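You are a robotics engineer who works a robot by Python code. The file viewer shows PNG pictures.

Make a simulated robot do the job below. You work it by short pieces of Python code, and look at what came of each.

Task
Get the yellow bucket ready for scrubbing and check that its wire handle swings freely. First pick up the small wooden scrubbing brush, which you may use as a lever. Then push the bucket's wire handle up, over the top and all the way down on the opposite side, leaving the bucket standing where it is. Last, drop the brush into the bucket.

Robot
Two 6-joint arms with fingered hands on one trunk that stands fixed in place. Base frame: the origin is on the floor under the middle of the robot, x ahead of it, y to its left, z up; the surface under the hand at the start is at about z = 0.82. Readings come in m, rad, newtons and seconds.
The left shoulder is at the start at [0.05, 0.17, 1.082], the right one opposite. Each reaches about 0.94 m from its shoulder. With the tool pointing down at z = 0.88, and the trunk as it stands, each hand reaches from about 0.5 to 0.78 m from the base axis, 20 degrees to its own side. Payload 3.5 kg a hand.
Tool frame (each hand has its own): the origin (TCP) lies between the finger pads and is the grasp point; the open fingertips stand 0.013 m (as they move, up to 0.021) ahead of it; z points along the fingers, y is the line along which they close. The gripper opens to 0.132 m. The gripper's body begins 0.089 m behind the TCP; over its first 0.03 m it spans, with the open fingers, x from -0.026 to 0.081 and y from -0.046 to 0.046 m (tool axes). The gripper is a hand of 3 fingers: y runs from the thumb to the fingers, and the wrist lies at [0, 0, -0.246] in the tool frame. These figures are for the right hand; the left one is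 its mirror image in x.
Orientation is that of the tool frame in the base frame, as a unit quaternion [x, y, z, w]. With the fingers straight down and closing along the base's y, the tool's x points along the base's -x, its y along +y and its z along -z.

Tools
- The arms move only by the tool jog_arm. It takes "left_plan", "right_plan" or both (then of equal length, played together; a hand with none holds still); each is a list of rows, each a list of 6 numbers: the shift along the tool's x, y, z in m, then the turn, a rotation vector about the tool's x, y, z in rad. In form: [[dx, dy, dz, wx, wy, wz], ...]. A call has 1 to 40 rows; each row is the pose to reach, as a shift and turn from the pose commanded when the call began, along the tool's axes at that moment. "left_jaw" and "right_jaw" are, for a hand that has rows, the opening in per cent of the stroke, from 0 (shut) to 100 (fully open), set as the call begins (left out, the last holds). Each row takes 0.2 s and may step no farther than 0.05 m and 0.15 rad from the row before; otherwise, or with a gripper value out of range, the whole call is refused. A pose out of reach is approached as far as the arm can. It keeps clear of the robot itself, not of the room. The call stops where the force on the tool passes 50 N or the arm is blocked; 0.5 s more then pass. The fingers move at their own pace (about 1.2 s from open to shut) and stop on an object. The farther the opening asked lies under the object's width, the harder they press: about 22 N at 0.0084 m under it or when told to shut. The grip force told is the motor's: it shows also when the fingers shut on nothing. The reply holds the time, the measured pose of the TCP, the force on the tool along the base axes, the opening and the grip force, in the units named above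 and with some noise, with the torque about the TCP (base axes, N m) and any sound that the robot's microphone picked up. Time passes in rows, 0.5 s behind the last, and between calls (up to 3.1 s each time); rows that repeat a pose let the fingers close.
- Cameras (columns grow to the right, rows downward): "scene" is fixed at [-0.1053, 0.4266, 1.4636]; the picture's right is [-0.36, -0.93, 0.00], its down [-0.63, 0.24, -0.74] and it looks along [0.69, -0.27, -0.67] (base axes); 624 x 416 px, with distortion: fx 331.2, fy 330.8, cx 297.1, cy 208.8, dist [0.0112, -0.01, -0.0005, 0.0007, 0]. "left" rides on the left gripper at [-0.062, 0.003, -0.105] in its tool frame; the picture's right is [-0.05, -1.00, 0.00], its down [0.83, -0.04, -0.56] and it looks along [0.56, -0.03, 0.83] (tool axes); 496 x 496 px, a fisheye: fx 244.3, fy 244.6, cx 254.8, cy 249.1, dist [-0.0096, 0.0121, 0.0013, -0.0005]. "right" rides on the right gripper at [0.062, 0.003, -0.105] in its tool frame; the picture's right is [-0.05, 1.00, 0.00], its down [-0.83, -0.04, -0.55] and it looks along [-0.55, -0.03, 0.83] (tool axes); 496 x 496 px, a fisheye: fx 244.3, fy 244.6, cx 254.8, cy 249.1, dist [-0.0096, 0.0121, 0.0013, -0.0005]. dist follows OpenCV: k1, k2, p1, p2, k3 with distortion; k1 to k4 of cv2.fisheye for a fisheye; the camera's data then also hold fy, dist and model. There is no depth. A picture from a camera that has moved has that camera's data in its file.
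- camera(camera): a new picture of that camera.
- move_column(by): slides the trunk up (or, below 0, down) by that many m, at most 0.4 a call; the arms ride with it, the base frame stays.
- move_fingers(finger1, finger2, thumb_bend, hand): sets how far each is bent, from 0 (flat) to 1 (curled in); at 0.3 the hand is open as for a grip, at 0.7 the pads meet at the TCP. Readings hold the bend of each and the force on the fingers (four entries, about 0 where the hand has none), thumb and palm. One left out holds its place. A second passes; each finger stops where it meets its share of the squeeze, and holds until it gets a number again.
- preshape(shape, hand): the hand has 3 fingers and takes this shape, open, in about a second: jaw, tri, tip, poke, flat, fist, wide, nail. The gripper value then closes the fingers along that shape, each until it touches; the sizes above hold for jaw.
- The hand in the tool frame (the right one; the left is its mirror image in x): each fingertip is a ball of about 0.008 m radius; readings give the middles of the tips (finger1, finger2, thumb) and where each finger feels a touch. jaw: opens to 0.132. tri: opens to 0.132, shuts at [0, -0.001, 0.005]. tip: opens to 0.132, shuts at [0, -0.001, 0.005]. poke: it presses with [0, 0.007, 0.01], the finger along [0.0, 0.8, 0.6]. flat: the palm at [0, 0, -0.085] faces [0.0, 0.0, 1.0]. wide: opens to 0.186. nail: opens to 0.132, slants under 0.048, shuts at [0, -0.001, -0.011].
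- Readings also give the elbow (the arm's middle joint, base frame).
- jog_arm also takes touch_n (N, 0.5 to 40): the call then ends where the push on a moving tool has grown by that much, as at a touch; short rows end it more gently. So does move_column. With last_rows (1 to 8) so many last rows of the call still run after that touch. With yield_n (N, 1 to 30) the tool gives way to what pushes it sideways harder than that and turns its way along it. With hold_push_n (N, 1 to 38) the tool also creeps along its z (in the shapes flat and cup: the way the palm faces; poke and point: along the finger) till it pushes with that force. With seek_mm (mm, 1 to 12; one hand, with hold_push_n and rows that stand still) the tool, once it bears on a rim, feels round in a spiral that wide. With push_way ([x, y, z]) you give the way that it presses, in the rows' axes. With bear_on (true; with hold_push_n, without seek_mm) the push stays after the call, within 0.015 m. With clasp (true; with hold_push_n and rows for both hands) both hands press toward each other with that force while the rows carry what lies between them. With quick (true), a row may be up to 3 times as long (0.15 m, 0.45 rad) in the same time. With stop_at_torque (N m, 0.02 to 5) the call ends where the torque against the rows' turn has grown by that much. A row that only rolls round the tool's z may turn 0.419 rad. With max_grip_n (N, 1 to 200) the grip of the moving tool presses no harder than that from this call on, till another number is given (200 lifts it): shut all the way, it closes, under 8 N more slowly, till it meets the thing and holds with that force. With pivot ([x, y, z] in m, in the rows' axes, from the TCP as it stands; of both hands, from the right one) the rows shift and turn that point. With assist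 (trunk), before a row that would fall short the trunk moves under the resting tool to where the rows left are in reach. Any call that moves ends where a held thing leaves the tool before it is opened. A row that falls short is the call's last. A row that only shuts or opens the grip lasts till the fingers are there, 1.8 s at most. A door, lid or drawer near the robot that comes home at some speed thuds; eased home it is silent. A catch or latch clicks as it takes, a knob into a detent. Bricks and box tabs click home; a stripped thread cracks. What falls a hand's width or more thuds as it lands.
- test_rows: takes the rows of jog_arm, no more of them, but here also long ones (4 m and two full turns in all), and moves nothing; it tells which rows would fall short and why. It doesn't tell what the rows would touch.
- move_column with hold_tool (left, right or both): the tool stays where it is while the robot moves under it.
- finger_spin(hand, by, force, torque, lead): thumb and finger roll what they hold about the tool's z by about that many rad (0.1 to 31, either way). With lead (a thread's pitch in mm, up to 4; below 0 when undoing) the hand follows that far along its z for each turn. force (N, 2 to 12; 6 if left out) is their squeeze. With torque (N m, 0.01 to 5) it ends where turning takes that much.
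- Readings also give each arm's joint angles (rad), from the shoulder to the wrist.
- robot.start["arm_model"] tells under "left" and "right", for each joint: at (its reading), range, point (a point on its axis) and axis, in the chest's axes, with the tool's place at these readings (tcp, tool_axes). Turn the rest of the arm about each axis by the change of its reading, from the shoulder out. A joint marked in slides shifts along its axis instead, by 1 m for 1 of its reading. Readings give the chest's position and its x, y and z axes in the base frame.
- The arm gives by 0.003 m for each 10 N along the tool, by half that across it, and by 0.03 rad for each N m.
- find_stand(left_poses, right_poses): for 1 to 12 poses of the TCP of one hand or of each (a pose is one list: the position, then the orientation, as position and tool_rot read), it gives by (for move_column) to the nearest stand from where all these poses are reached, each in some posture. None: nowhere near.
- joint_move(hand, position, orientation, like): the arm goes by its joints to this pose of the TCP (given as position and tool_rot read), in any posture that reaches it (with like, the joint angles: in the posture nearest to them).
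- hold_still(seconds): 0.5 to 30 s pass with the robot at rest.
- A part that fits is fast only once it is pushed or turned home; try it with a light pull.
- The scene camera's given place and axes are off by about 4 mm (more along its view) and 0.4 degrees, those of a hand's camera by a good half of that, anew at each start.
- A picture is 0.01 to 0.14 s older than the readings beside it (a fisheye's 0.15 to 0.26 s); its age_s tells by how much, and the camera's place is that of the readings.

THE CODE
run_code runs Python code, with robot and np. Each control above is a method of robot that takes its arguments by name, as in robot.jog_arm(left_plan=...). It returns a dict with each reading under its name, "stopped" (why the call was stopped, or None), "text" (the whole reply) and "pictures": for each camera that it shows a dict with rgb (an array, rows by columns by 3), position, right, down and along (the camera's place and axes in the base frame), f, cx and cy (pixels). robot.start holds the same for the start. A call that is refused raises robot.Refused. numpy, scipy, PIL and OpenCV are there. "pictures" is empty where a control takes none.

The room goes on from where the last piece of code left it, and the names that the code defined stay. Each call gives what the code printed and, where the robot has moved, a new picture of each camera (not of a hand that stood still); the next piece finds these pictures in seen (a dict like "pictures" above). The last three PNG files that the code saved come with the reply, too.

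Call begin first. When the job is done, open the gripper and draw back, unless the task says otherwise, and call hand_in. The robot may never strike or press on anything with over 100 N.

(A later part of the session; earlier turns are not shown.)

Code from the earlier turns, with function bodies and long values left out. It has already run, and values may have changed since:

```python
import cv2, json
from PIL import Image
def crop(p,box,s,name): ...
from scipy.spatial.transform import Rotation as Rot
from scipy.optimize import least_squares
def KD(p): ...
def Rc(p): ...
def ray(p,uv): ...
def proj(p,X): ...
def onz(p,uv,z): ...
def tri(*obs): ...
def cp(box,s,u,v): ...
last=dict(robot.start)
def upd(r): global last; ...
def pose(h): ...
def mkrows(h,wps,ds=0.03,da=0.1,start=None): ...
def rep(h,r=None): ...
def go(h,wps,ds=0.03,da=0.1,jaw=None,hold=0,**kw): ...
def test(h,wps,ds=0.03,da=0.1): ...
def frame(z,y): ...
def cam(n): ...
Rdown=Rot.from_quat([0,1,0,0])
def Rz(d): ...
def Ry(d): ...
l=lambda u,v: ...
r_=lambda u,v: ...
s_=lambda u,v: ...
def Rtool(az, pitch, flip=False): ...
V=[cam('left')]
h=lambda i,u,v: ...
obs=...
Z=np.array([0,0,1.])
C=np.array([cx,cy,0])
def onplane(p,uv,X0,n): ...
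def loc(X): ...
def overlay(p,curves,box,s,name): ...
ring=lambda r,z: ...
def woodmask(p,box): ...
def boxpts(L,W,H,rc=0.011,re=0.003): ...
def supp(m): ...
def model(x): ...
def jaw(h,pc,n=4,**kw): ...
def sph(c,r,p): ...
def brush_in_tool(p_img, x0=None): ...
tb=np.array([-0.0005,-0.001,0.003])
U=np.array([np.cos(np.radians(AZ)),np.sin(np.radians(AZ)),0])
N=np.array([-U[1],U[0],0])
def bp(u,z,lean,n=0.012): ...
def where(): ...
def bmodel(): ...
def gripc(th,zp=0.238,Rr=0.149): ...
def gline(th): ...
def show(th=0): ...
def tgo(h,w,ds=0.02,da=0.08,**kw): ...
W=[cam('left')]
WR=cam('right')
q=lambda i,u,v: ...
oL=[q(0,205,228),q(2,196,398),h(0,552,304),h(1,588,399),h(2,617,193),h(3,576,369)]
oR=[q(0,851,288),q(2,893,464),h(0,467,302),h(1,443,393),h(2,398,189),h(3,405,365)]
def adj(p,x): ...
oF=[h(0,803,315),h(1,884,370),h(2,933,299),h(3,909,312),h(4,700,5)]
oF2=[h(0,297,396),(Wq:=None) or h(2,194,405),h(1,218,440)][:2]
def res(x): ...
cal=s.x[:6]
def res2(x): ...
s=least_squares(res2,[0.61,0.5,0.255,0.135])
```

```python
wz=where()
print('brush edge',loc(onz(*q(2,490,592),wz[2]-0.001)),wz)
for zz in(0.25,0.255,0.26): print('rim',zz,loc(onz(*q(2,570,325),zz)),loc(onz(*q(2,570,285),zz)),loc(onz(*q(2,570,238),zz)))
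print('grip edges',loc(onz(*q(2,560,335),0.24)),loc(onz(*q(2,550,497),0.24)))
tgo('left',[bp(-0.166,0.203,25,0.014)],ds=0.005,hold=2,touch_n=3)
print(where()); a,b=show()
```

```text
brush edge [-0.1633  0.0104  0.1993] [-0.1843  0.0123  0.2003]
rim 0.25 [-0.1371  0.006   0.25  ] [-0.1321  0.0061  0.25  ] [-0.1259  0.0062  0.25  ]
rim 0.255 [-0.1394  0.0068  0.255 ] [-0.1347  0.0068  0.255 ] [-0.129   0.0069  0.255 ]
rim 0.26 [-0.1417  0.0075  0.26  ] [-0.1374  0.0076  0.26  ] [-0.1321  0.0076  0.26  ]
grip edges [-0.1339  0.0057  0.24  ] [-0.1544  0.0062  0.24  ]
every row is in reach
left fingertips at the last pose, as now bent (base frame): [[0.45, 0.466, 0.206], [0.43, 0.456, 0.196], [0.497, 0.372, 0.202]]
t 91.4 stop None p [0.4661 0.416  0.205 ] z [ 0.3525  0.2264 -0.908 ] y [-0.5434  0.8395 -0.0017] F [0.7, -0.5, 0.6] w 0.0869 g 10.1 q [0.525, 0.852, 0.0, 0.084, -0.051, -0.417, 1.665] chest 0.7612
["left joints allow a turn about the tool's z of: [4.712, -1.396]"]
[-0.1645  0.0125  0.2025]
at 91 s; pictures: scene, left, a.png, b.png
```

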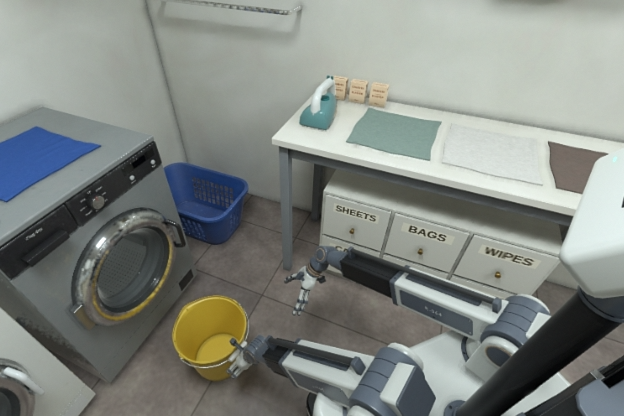

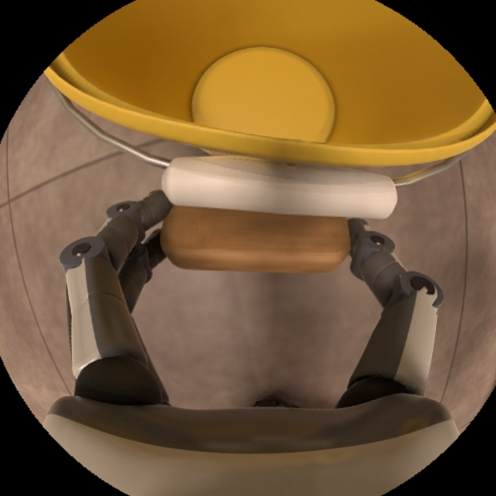

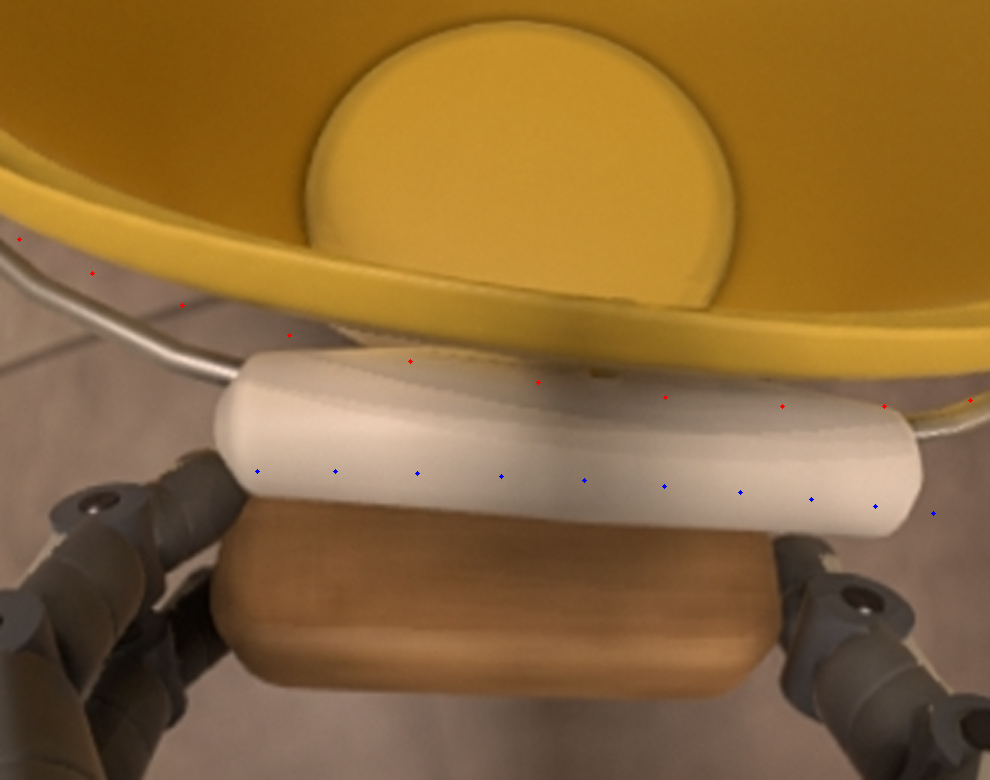

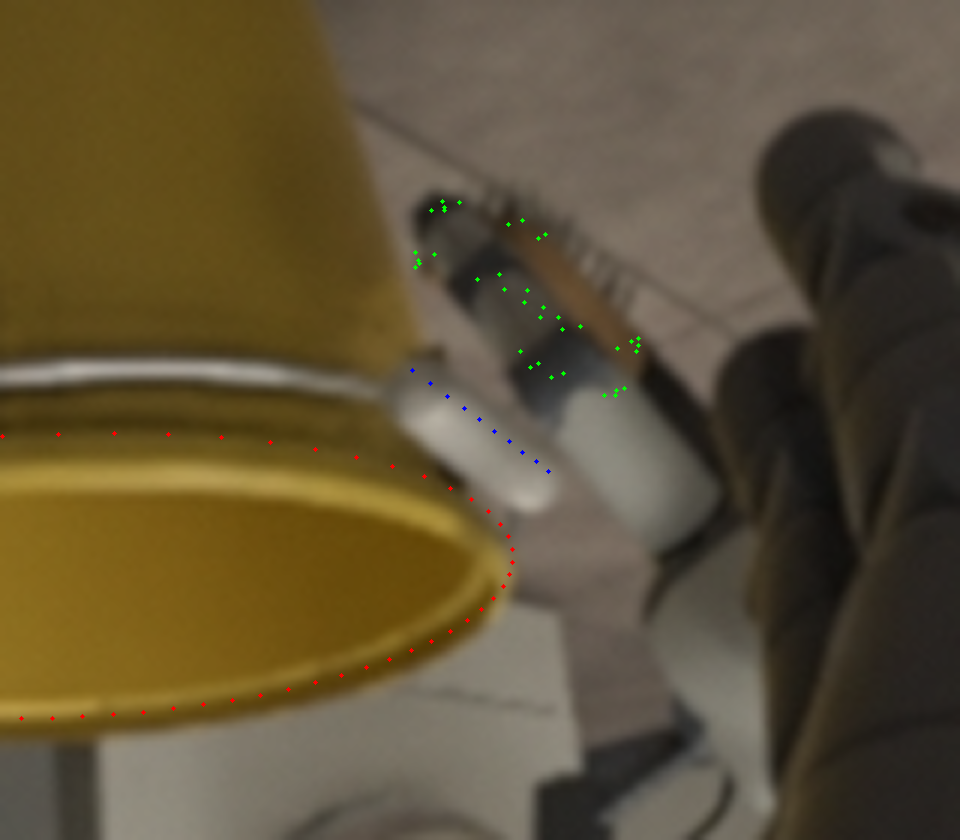

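```python
k=lambda img,u,v:(img,cp((90,40),3,u,v))
wz=where()
print('cam',loc(a['position']),'edge',loc(onz(*k(a,520,473),wz[2]-0.001)))
for zz in(0.25,0.255): print('rim',loc(onz(*k(a,600,368),zz)))
print('grip',loc(onz(*k(a,600,375),0.24)),loc(onz(*k(a,590,522),0.24)))
def rel(h,d,n=1,hold=1,**kw):
    p,R=pose(h); d=R.inv().apply(d); rows=[list(map(float,np.r_[d*(i+1)/n,0,0,0])) for i in range(n)]; rows+=[rows[-1]]*hold
    r=upd(robot.jog_arm(**{h+'_plan':rows},**kw)); print(r['stopped'],where(),r[h+'_wrist_force'],r.get(h+'_mean force'),r[h+'_finger forces'],[l for l in r['text'].split('\n') if 'sound' in l or 'heard' in l]); return r
rel('left',Z*0.034,n=9,hold=3,touch_n=2.5)
a,b=show(5)
```

```text
cam [-0.1537  0.0174  0.3259] edge [-0.1463  0.0108  0.2015]
rim [-0.1375  0.0055  0.25  ]
rim [-0.1386  0.0063  0.255 ]
grip [-0.1363  0.0039  0.24  ] [-0.1539  0.0044  0.24  ]
None [-0.1638  0.0141  0.237 ] [-1.5, -0.2, -1.9] [-0.94, -0.52, -1.21] [5.0, 5.4, 0.0, 0.1, 9.8, 0.0] []
at 94 s; pictures: scene, left, a.png, b.png
```

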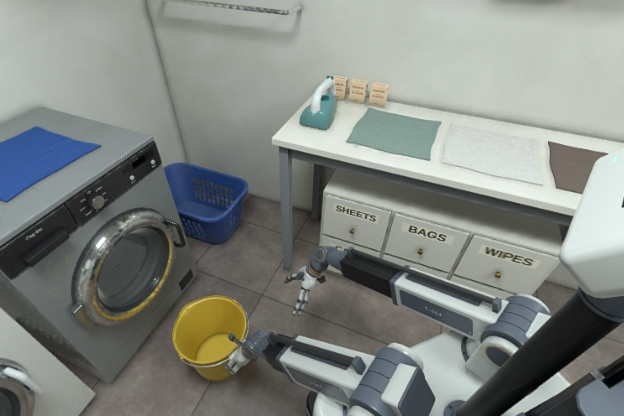

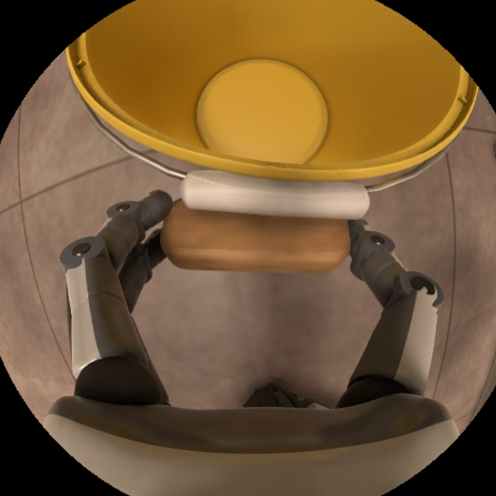

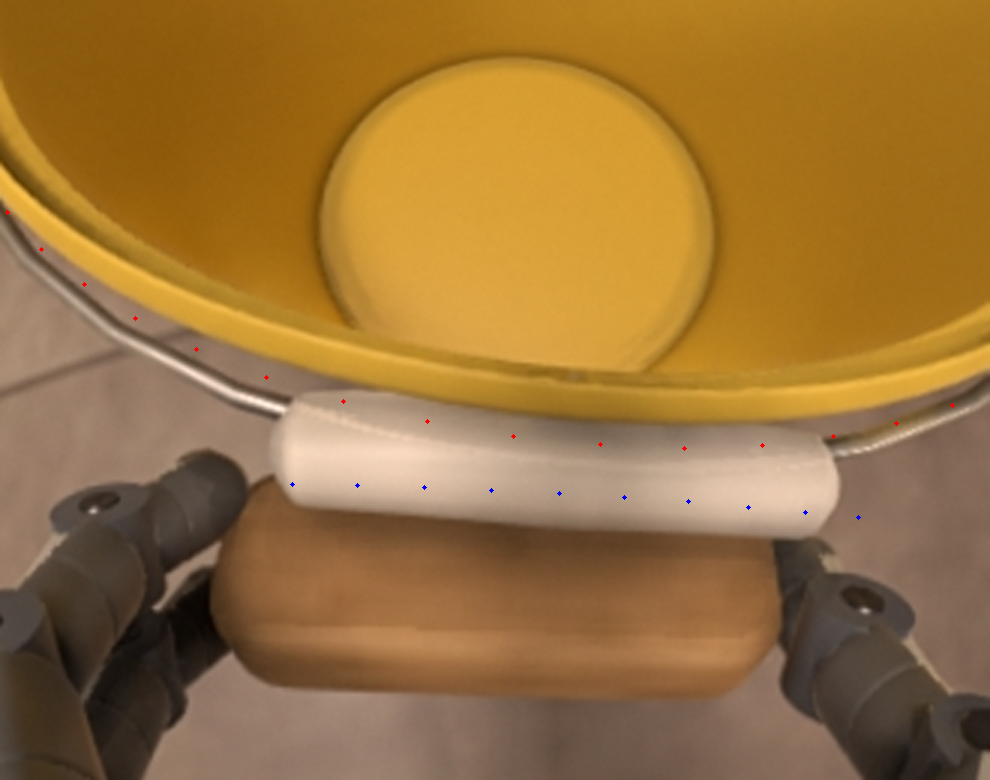

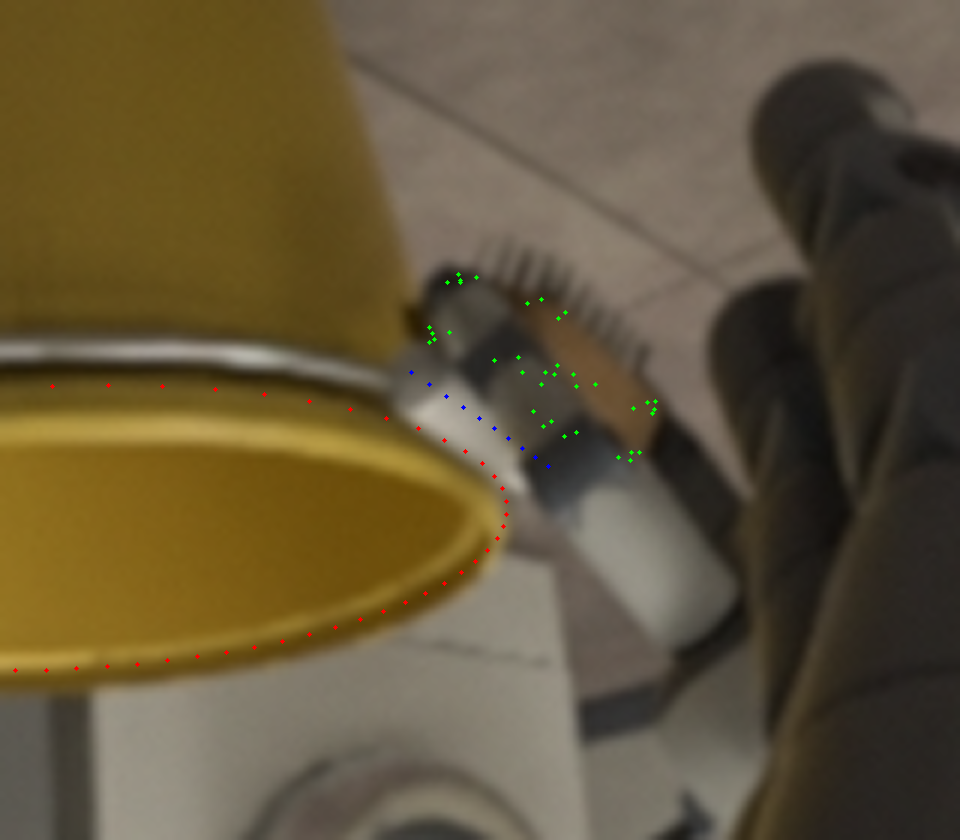

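```python
def yel(p):
    im=p['rgb'].astype(np.float32); return np.clip(((im[...,0]+im[...,1])/2-im[...,2])/(im[...,0]+5),0,1)
def shift(p0,p1,box):
    x0,y0,x1,y1=box; A=yel(p0)[y0:y1,x0:x1].copy();B_=yel(p1)[y0:y1,x0:x1].copy()
    Wm=np.eye(2,3,dtype=np.float32); cc,Wm=cv2.findTransformECC(A,B_,Wm,cv2.MOTION_TRANSLATION); return Wm[:,2].round(2)
def bshift():
    b=cam('right'); print('bucket px shift: base',shift(WR,b,(205,135,305,190)),'far rim',shift(WR,b,(175,245,230,310))); return b
b=bshift()
r=upd(robot.hold_still(seconds=1.5)); print(r['text'][:900])
A=np.hstack([WR['rgb'][130:320,170:380],b['rgb'][130:320,170:380]]); Image.fromarray(A).resize((1260,570),Image.BICUBIC).save('a.png')
```

```text
bucket px shift: base [ 0.44 -0.03] far rim [0.18 0.49]
t: 95.5
left_position: [0.4657, 0.4177, 0.2395]
left_tool_rot: [-0.277, 0.937, 0.06, 0.206]
left_wrist_force: [-0.2, -0.4, -1.3]
left_mean force: [-0.45, -0.39, -0.93]
left_ft_torque: [0.01, 0.03, -0.04]
left_width: 0.0869
left_gripper_force: 10.5
left_shape: jaw
left_bend: [0.44, 0.43, 0.43]
left_finger forces: [5.1, 5.4, 0.0, 0.0, 9.8, 0.0]
left_fingertips: [[-0.012, 0.0501, 0.0051], [0.0126, 0.0531, 0.005], [0.0005, -0.0542, 0.0039]]
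left_touch: [[-0.0092, 0.0445, 0.0041], [0.0102, 0.046, 0.0029], [-0.0002, -0.0478, 0.0029]]
left_joint angles: [0.525, 0.906, 0.0, 0.063, -0.045, -0.471, 1.658]
left_elbow: [0.3097, 0.3196, 0.5244]
right_position: [0.5787, 0.1687, 0.3312]
right_tool_rot: [-0.651, 0.707, 0.187, 0.203]
right_wrist_force: [0.5, 0.5, 0.2]
right_mean force: [-0.04, -0.01, 0.12]
right_ft_torque: [-0.02, -0.01, 0.02]
right_width: 0.1317
right_gripper_force: 0.0
right_shape: jaw
at 96 s; pictures: scene, a.png
```

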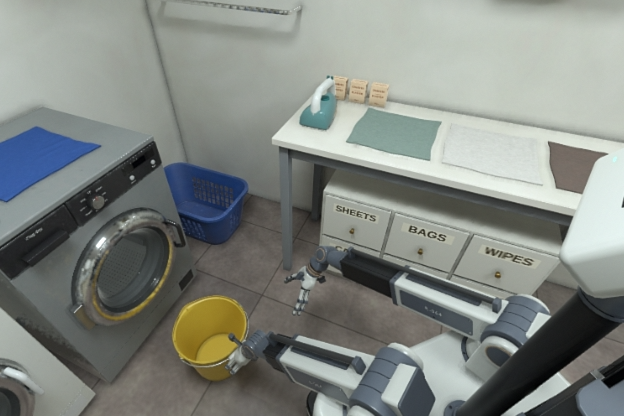

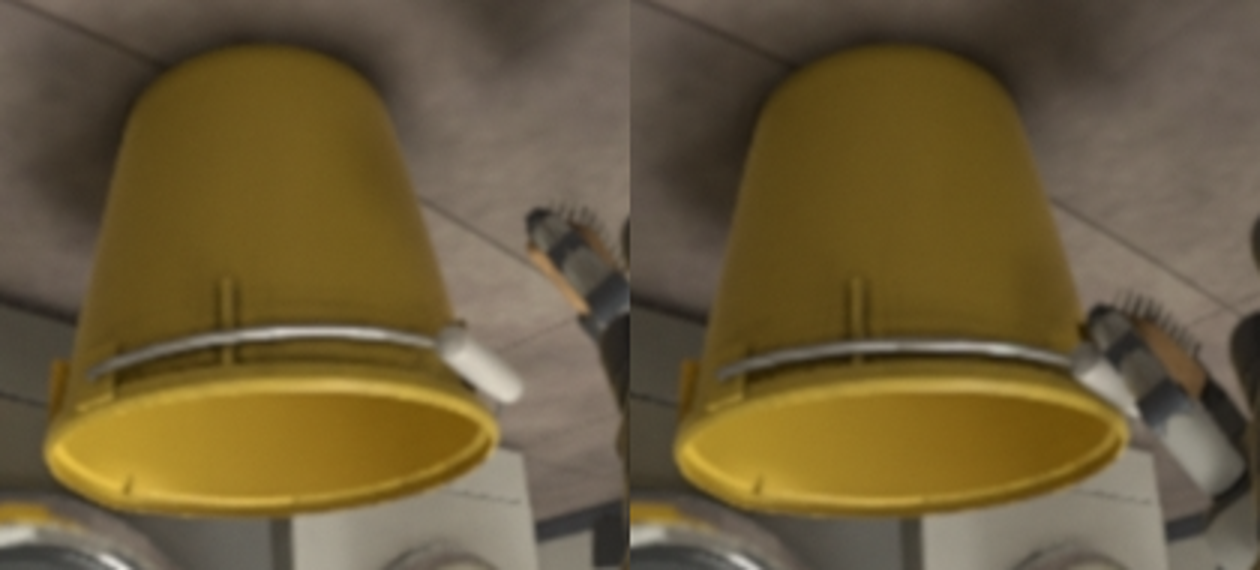

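```python
rel('left',Z*0.012+U*0.0012,n=4,hold=4,touch_n=2.0); bshift()
rel('left',Z*0.014+U*0.0018,n=4,hold=4,touch_n=2.0); bshift()
a,b=show(14)
```

```text
None [-0.1628  0.013   0.2491] [-0.1, -0.6, -0.9] [-0.34, -0.13, -0.89] [5.0, 5.4, 0.0, 0.1, 9.9, 0.0] []
bucket px shift: base [ 0.48 -0.05] far rim [0.3  1.19]
None [-0.1622  0.0123  0.263 ] [-1.0, -0.6, -1.5] [-0.38, -0.79, -1.05] [5.0, 5.5, 0.0, 0.1, 10.0, 0.0] []
bucket px shift: base [ 0.45 -0.08] far rim [0.18 0.93]
at 99 s; pictures: scene, left, a.png, b.png
```

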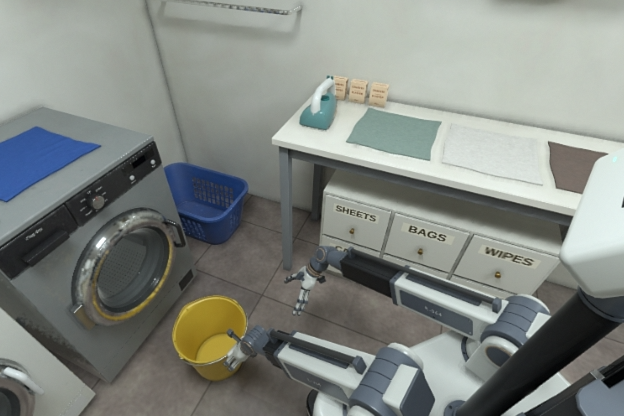

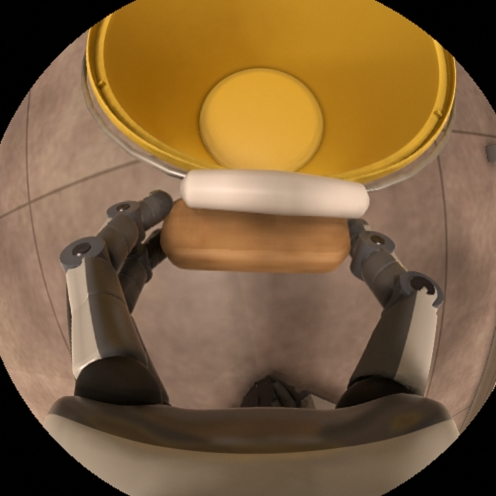

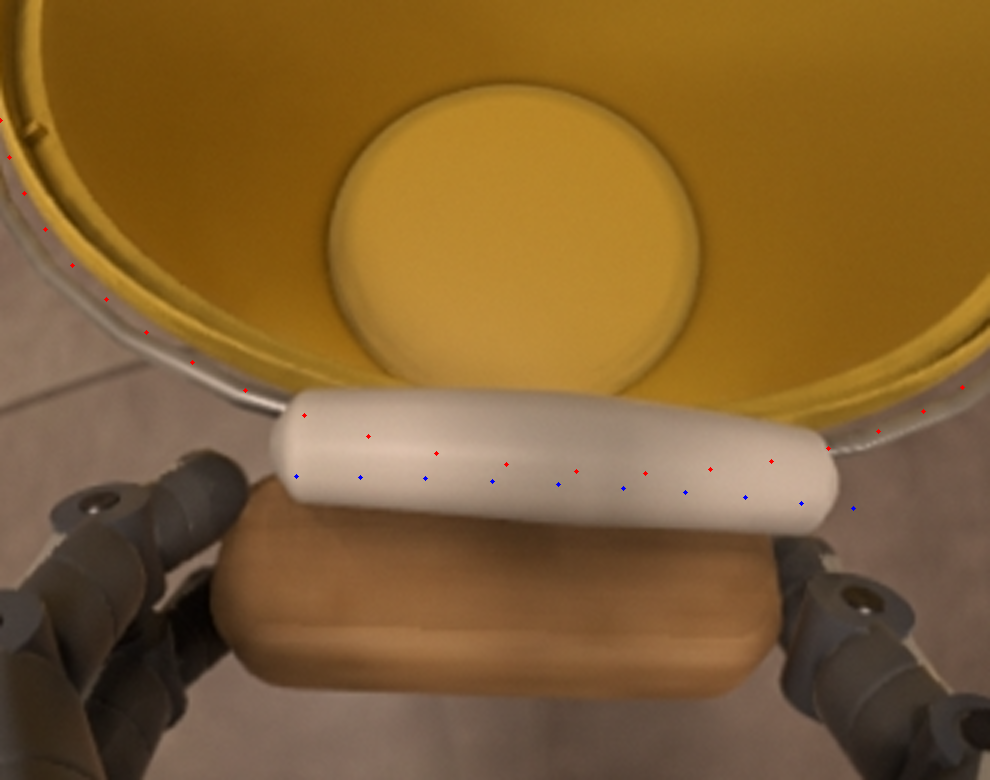

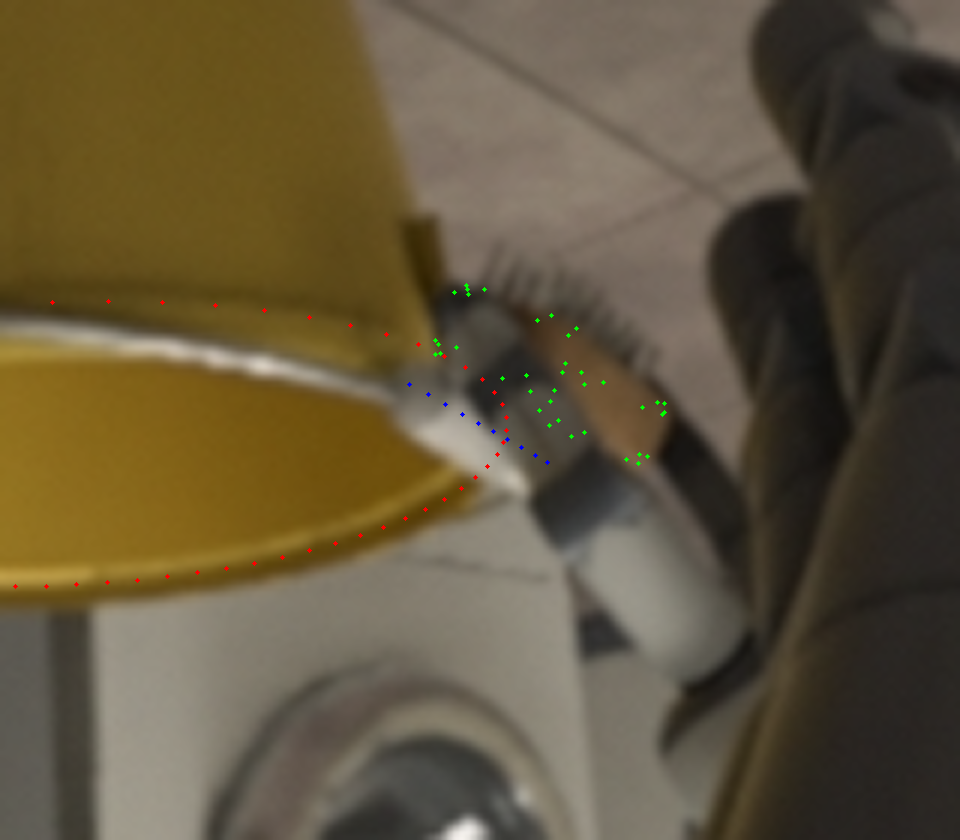

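```python
def gripfit(img,uvL,uvR,half=0.0455):
    f=lambda x:(proj(img,np.array([C+U*x[0]+Z*x[1]+N*(x[2]+half),C+U*x[0]+Z*x[1]+N*(x[2]-half)]))-np.array([uvL,uvR])).ravel()
    wz=where(); return least_squares(f,[wz[0]+0.02,wz[2]+0.01,0.004]).x
print(gripfit(a,k(a,272,452)[1],k(a,838,478)[1]),where())
PU,PZ,RH=0.002,0.239,0.147
def arc(th,lean,fc=0.0095,wc=0.0195):
    al=np.radians(60-lean); t_=np.radians(th)
    g=np.array([PU-RH*np.cos(t_),PZ+RH*np.sin(t_)])
    c=g-fc*np.array([np.cos(al),-np.sin(al)])-wc*np.array([np.sin(al),np.cos(al)])
    return bp(c[0],c[1],lean,0.013)
def leanof(th): return float(np.interp(th,[0,30,65,100],[25,25,0,0]))
for th in(14,20,30): p_,R_=arc(th,25); print(th,loc(p_+R_.apply(tb)))
tgo('left',[arc(th,leanof(th)) for th in np.arange(17,51,2.0)],ds=0.008,hold=3,touch_n=2.5)
print(where(),last.get('left_mean force')); bshift(); a,b=show(49)
```

```text
[-0.1403  0.2737  0.0037] [-0.1622  0.0123  0.263 ]
14 [-0.1596  0.013   0.264 ]
20 [-0.1551  0.013   0.2788]
30 [-0.1443  0.013   0.302 ]
every row is in reach
left fingertips at the last pose, as now bent (base frame): [[0.49, 0.493, 0.345], [0.469, 0.482, 0.34], [0.537, 0.4, 0.343]]
t 103.7 stop None p [0.5057 0.4451 0.3475] z [ 0.1734  0.1144 -0.9782] y [-0.5511  0.8344 -0.0001] F [-0.6, -0.6, -0.5] w 0.0869 g 10.1 q [0.538, 1.227, 0.0, 0.091, -0.01, -1.018, 1.621] chest 0.7612
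["left joints allow a turn about the tool's z of: [4.538, -1.396]"]
[-0.116   0.0151  0.3447] [-0.08, -0.21, -1.04]
bucket px shift: base [-0.12  0.13] far rim [-0.5   0.04]
at 104 s; pictures: scene, left, a.png, b.png
```

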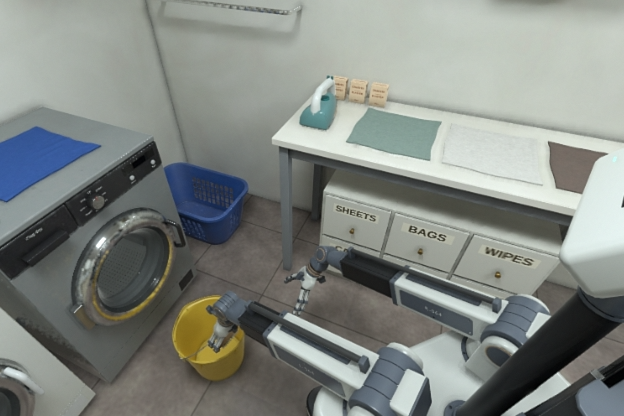

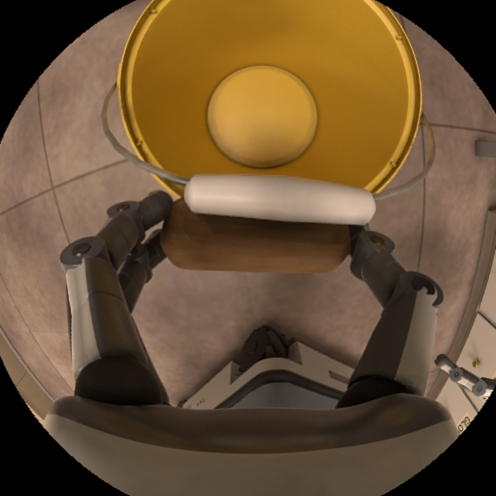

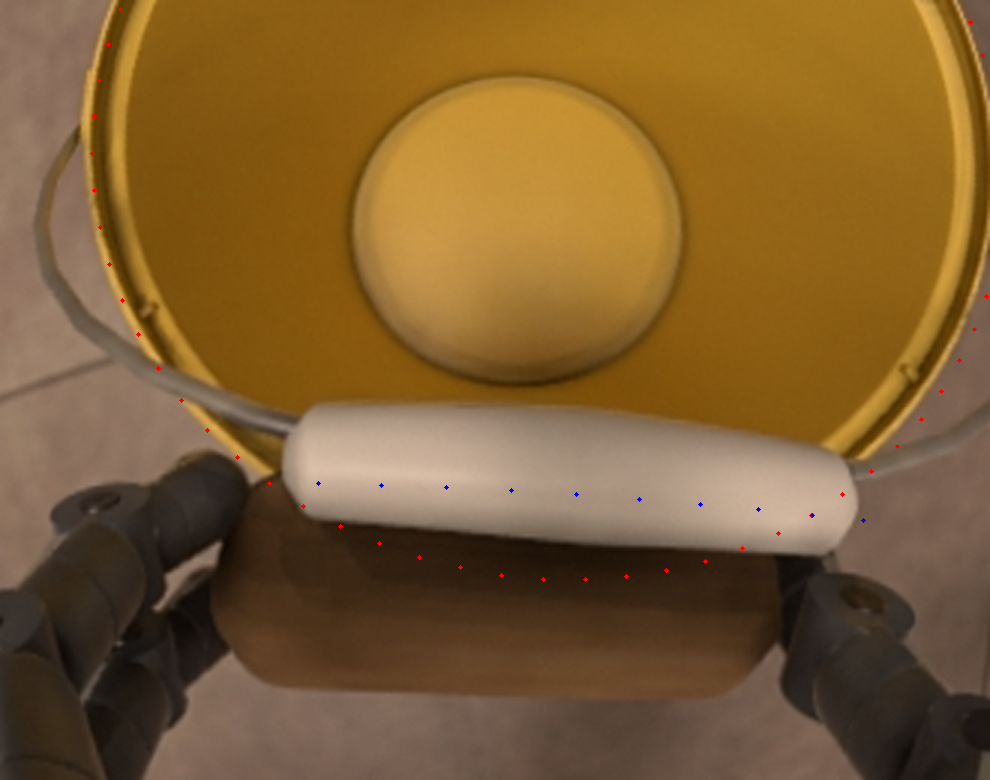

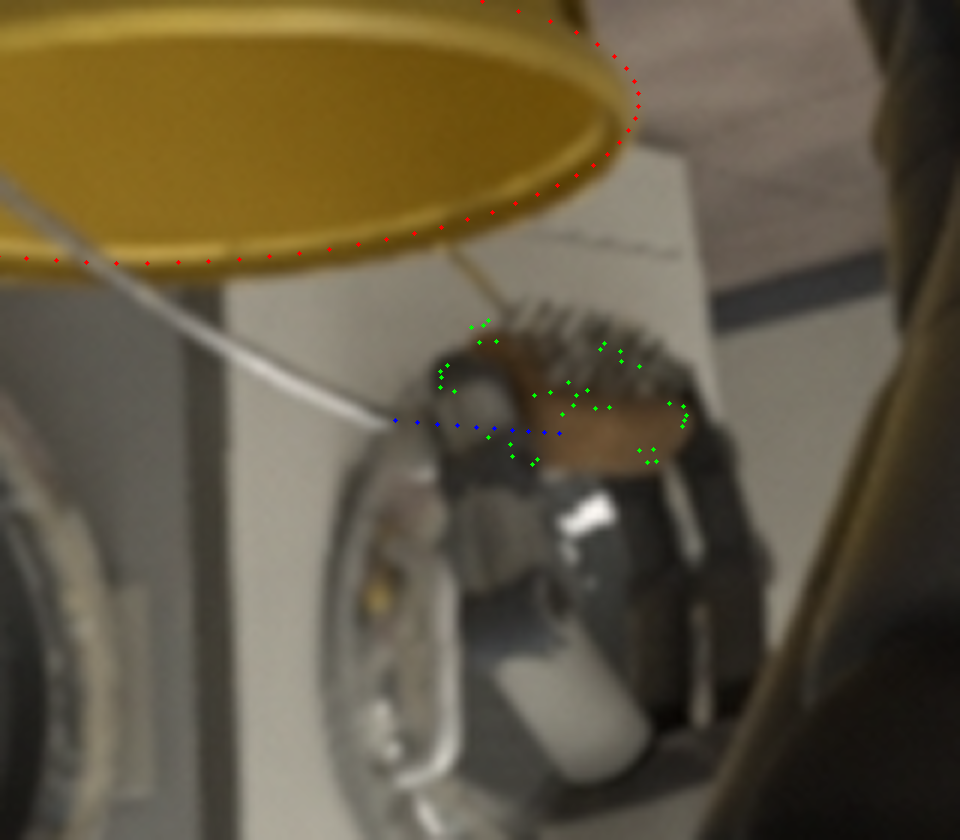

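```python
g=gripfit(a,k(a,283,465)[1],k(a,859,505)[1]); print(g,np.hypot(g[0]-PU,g[1]-PZ),np.degrees(np.arctan2(g[1]-PZ,PU-g[0])))
tgo('left',[arc(th,leanof(th)) for th in np.arange(51,84,2.0)],ds=0.009,hold=3,touch_n=2.5)
print(where(),last.get('left_mean force')); bshift(); a,b=show(83)
```

```text
[-0.0943  0.3543  0.0041] 0.15026029508388164 50.127595294051474
every row is in reach
left fingertips at the last pose, as now bent (base frame): [[0.557, 0.535, 0.381], [0.536, 0.523, 0.381], [0.604, 0.441, 0.382]]
t 108.1 stop None p [0.5728 0.487  0.3861] z [-0.0025  0.0013 -1.    ] y [-0.5461  0.8377  0.0025] F [-0.1, 0.6, -0.1] w 0.0867 g 10.3 q [0.543, 1.363, 0.0, 0.204, -0.002, -1.365, 1.606] chest 0.7612
["left joints allow a turn about the tool's z of: [4.538, -1.396]"]
[-0.0376  0.0133  0.3831] [0.15, 0.28, -0.27]
bucket px shift: base [-0.22  0.1 ] far rim [-0.45 -0.27]
at 108 s; pictures: scene, left, a.png, b.png
```

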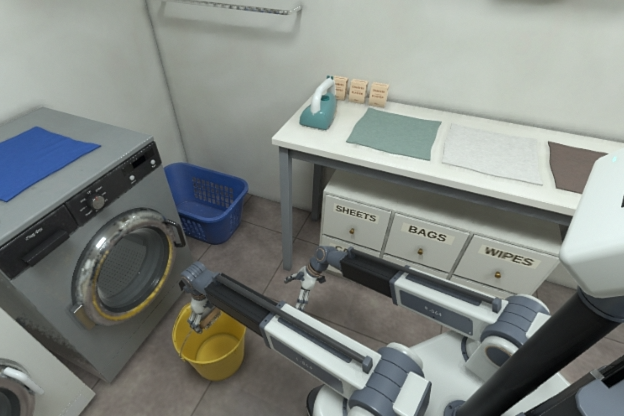

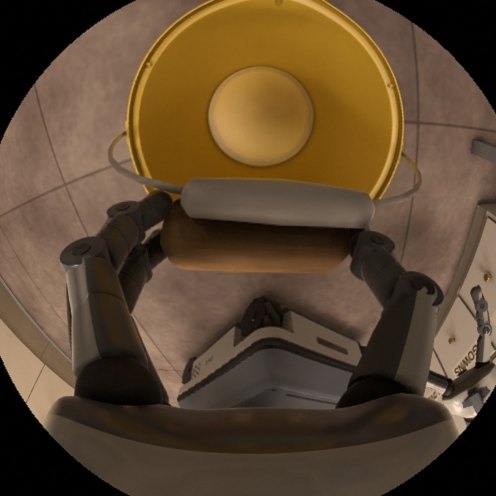

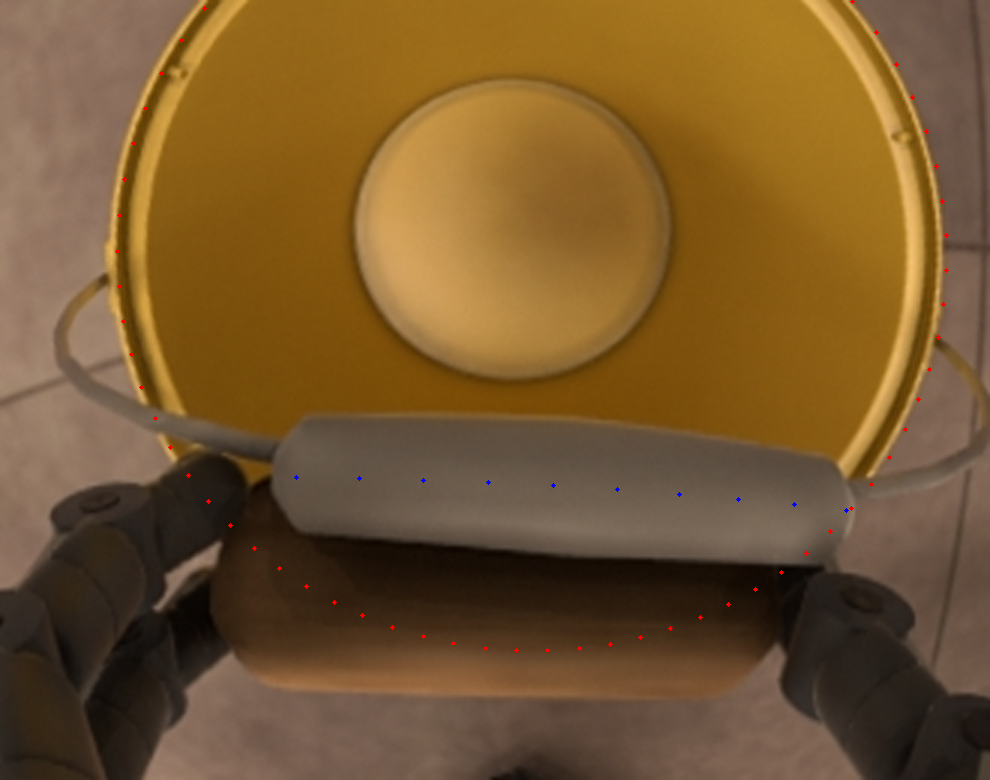

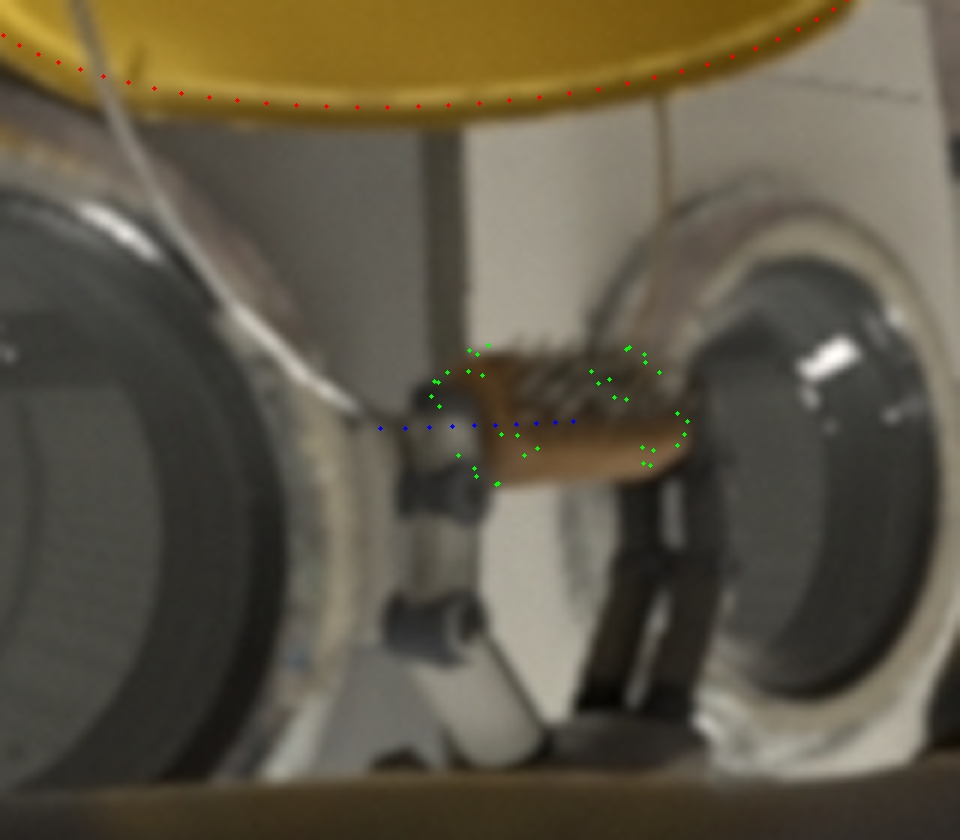

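```python
g=gripfit(a,k(a,273,472)[1],k(a,853,513)[1]); print(g,np.hypot(g[0]-PU,g[1]-PZ),np.degrees(np.arctan2(g[1]-PZ,PU-g[0])))
RH=0.150
tgo('left',[arc(th,0) for th in np.arange(85,104,1.5)],ds=0.009,hold=5,touch_n=2.0)
print(where(),last.get('left_mean force')); bshift(); a,b=show(103)
```

```text
[-0.016   0.3904  0.002 ] 0.1524975414326098 83.23931114420303
every row is in reach
left fingertips at the last pose, as now bent (base frame): [[0.6, 0.563, 0.381], [0.579, 0.551, 0.381], [0.647, 0.469, 0.382]]
t 111.9 stop None p [0.6165 0.5147 0.3847] z [ 0.  0. -1.] y [-0.5498  0.8353  0.    ] F [-0.4, -0.1, -0.4] w 0.0867 g 9.9 q [0.546, 1.379, 0.0, 0.257, 0.002, -1.381, 1.607] chest 0.7612
["left joints allow a turn about the tool's z of: [4.538, -1.396]"]
[0.0142 0.0125 0.3817] [0.31, -0.17, -0.52]
bucket px shift: base [-0.17  0.16] far rim [-0.04 -0.11]
at 112 s; pictures: scene, left, a.png, b.png
```

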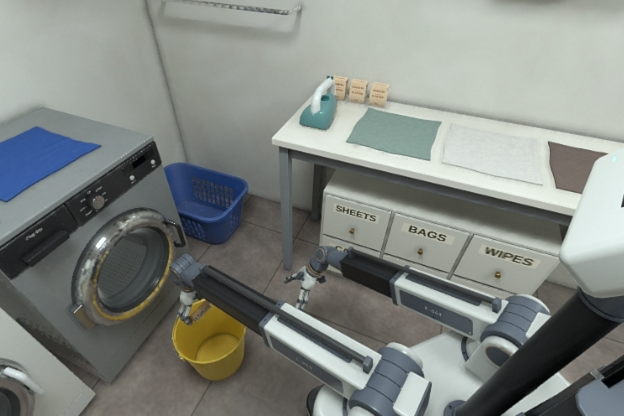

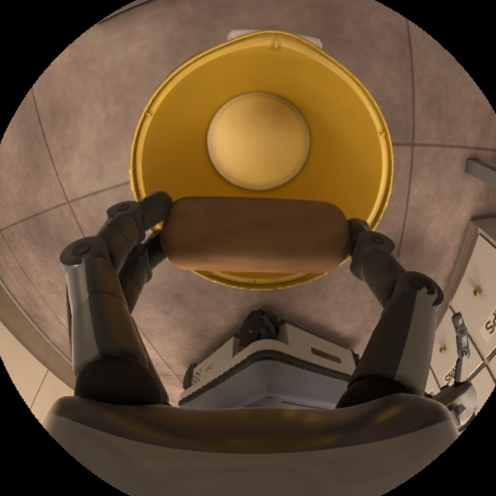

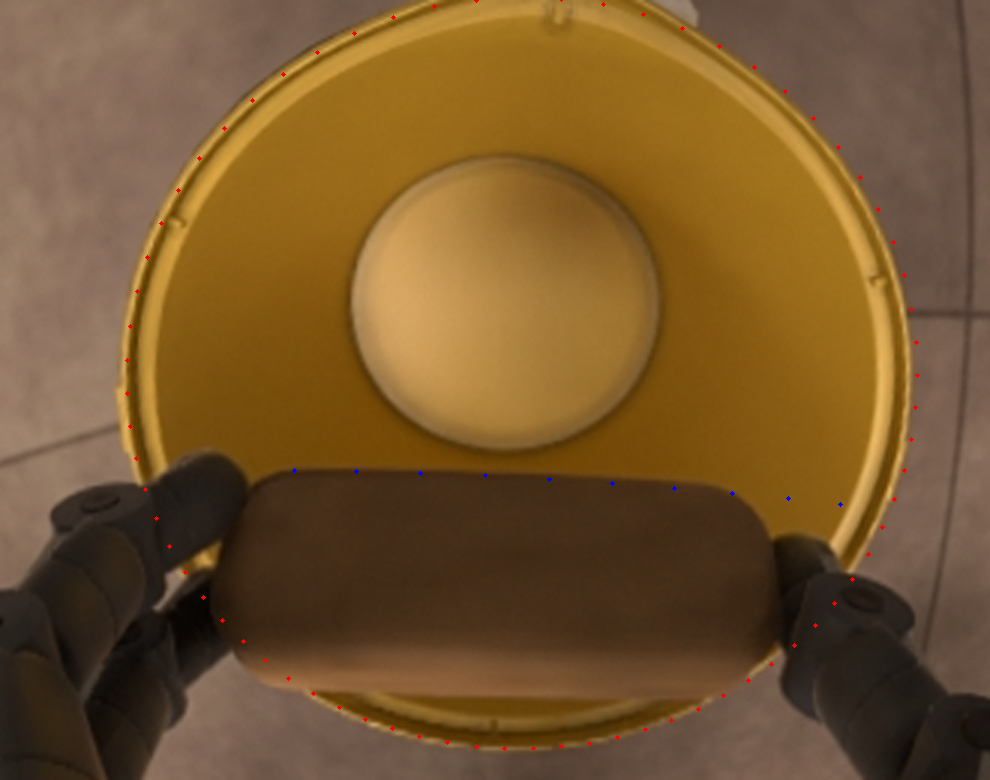

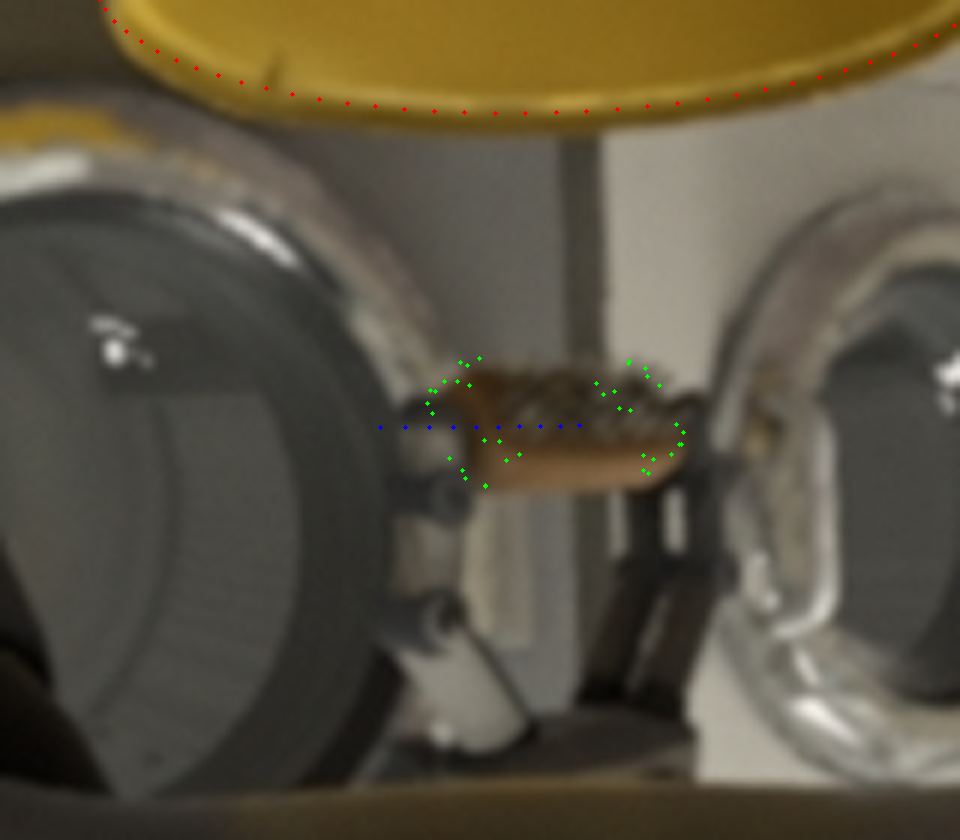

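```python
A=np.hstack([WR['rgb'][130:320,160:370],b['rgb'][130:320,160:370]]); Image.fromarray(A[::-1,::-1]).resize((1260,570),Image.BICUBIC).save('a.png')
tgo('left',[bp(0.05,0.36,22,0.004),bp(0.11,0.33,36,0.004)],hold=3)
a=cam('left'); overlay(a,[(gline(180),(0,0,255))],(90,40,420,300),3,'b.png')
```

```text
every row is in reach
left fingertips at the last pose, as now bent (base frame): [[0.684, 0.608, 0.336], [0.667, 0.599, 0.322], [0.733, 0.515, 0.33]]
t 115.0 stop None p [0.7006 0.5586 0.3348] z [ 0.4899  0.3156 -0.8127] y [-0.548   0.8365 -0.0055] F [-0.1, 0.2, -0.4] w 0.0867 g 10.0 q [0.531, 1.218, 0.0, 0.234, -0.042, -0.595, 1.648] chest 0.7612
["left joints allow a turn about the tool's z of: [4.538, -1.222]"]
at 115 s; pictures: scene, left, a.png, b.png
```

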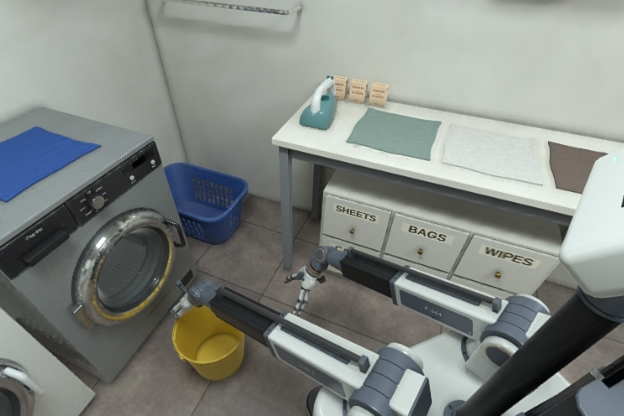

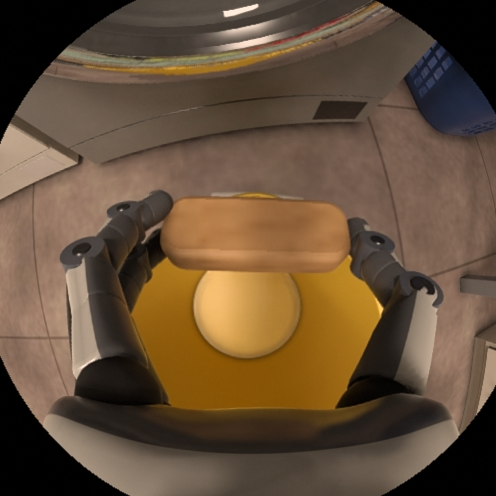

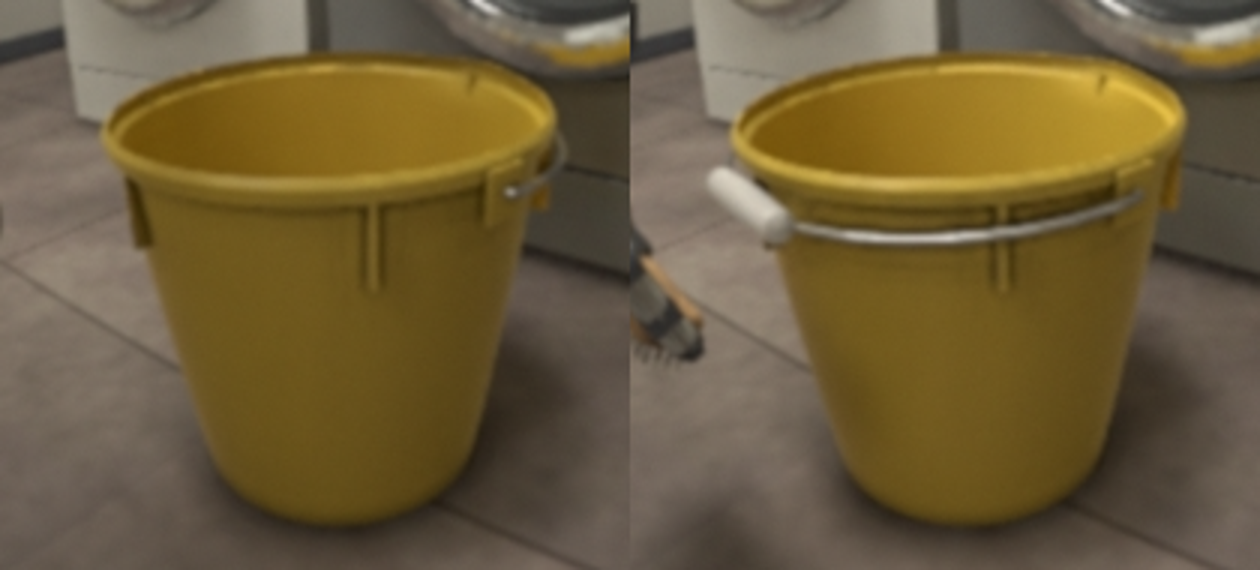

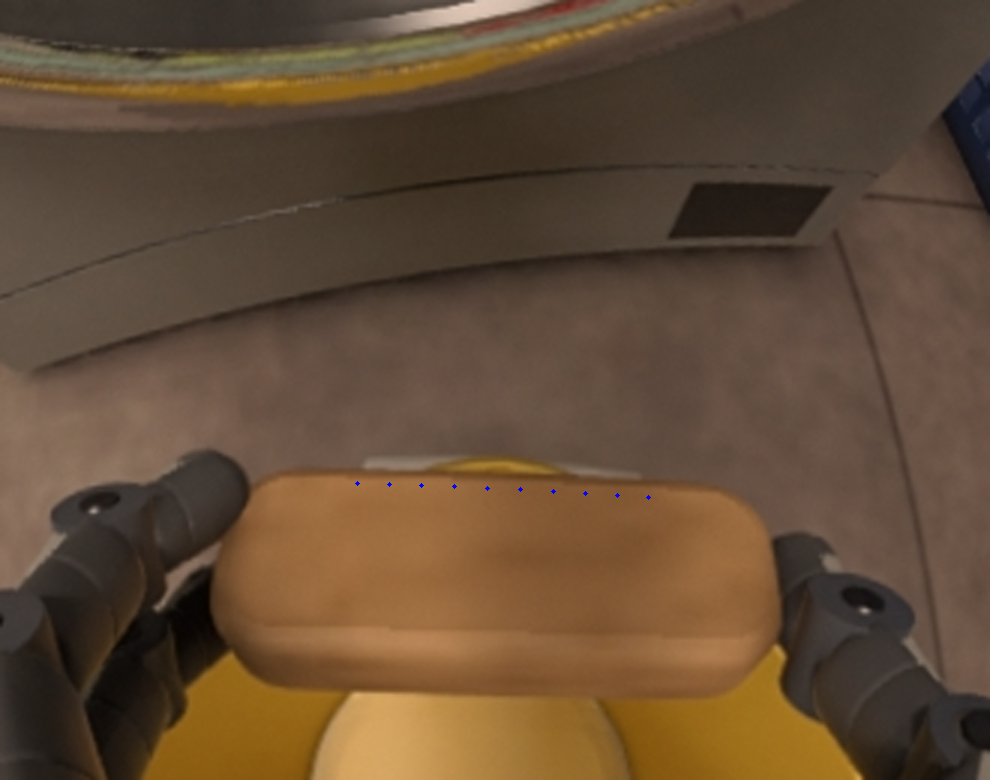

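```python
tgo('left',[bp(0.085,0.305,26,0.004)],hold=3); X=[cam('left')]
tgo('left',[bp(0.08,0.40,22,0.004)],hold=3); X.append(cam('left'))
tgo('left',[bp(0.06,0.34,20,0.004),bp(0.03,0.32,8,0.004)],hold=3); X.append(cam('left'))
for i,n in enumerate('abc'): overlay(X[i],[(gline(180),(0,0,255))],(130,0,400,220),3.6,n+'.png')
```

```text
every row is in reach
left fingertips at the last pose, as now bent (base frame): [[0.663, 0.595, 0.307], [0.644, 0.585, 0.296], [0.711, 0.502, 0.302]]
t 116.3 stop None p [0.6798 0.5447 0.3055] z [ 0.3696  0.2463 -0.896 ] y [-0.5481  0.8364  0.0038] F [0.6, 0.1, 0.1] w 0.0867 g 10.2 q [0.529, 1.213, 0.0, 0.246, -0.037, -0.754, 1.641] chest 0.7612
["left joints allow a turn about the tool's z of: [4.538, -1.222]"]
every row is in reach
left fingertips at the last pose, as now bent (base frame): [[0.659, 0.594, 0.403], [0.639, 0.583, 0.394], [0.706, 0.501, 0.399]]
t 118.0 stop None p [0.6753 0.5428 0.4022] z [ 0.3132  0.1993 -0.9285] y [-0.5525  0.8335 -0.0075] F [0.1, 0.3, -0.6] w 0.0867 g 10.1 q [0.534, 1.37, 0.0, 0.229, -0.016, -0.988, 1.628] chest 0.7612
["left joints allow a turn about the tool's z of: [4.538, -1.396]"]
every row is in reach
left fingertips at the last pose, as now bent (base frame): [[0.617, 0.567, 0.321], [0.596, 0.556, 0.317], [0.664, 0.474, 0.319]]
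t 120.1 stop None p [0.6327 0.5182 0.3227] z [ 0.1096  0.0787 -0.9908] y [-0.5511  0.8344  0.0053] F [0.1, 0.4, -1.1] w 0.0867 g 10.5 q [0.534, 1.279, 0.0, 0.255, -0.01, -1.143, 1.623] chest 0.7612
["left joints allow a turn about the tool's z of: [4.538, -1.396]"]
at 120 s; pictures: scene, left, a.png, b.png, c.png
```

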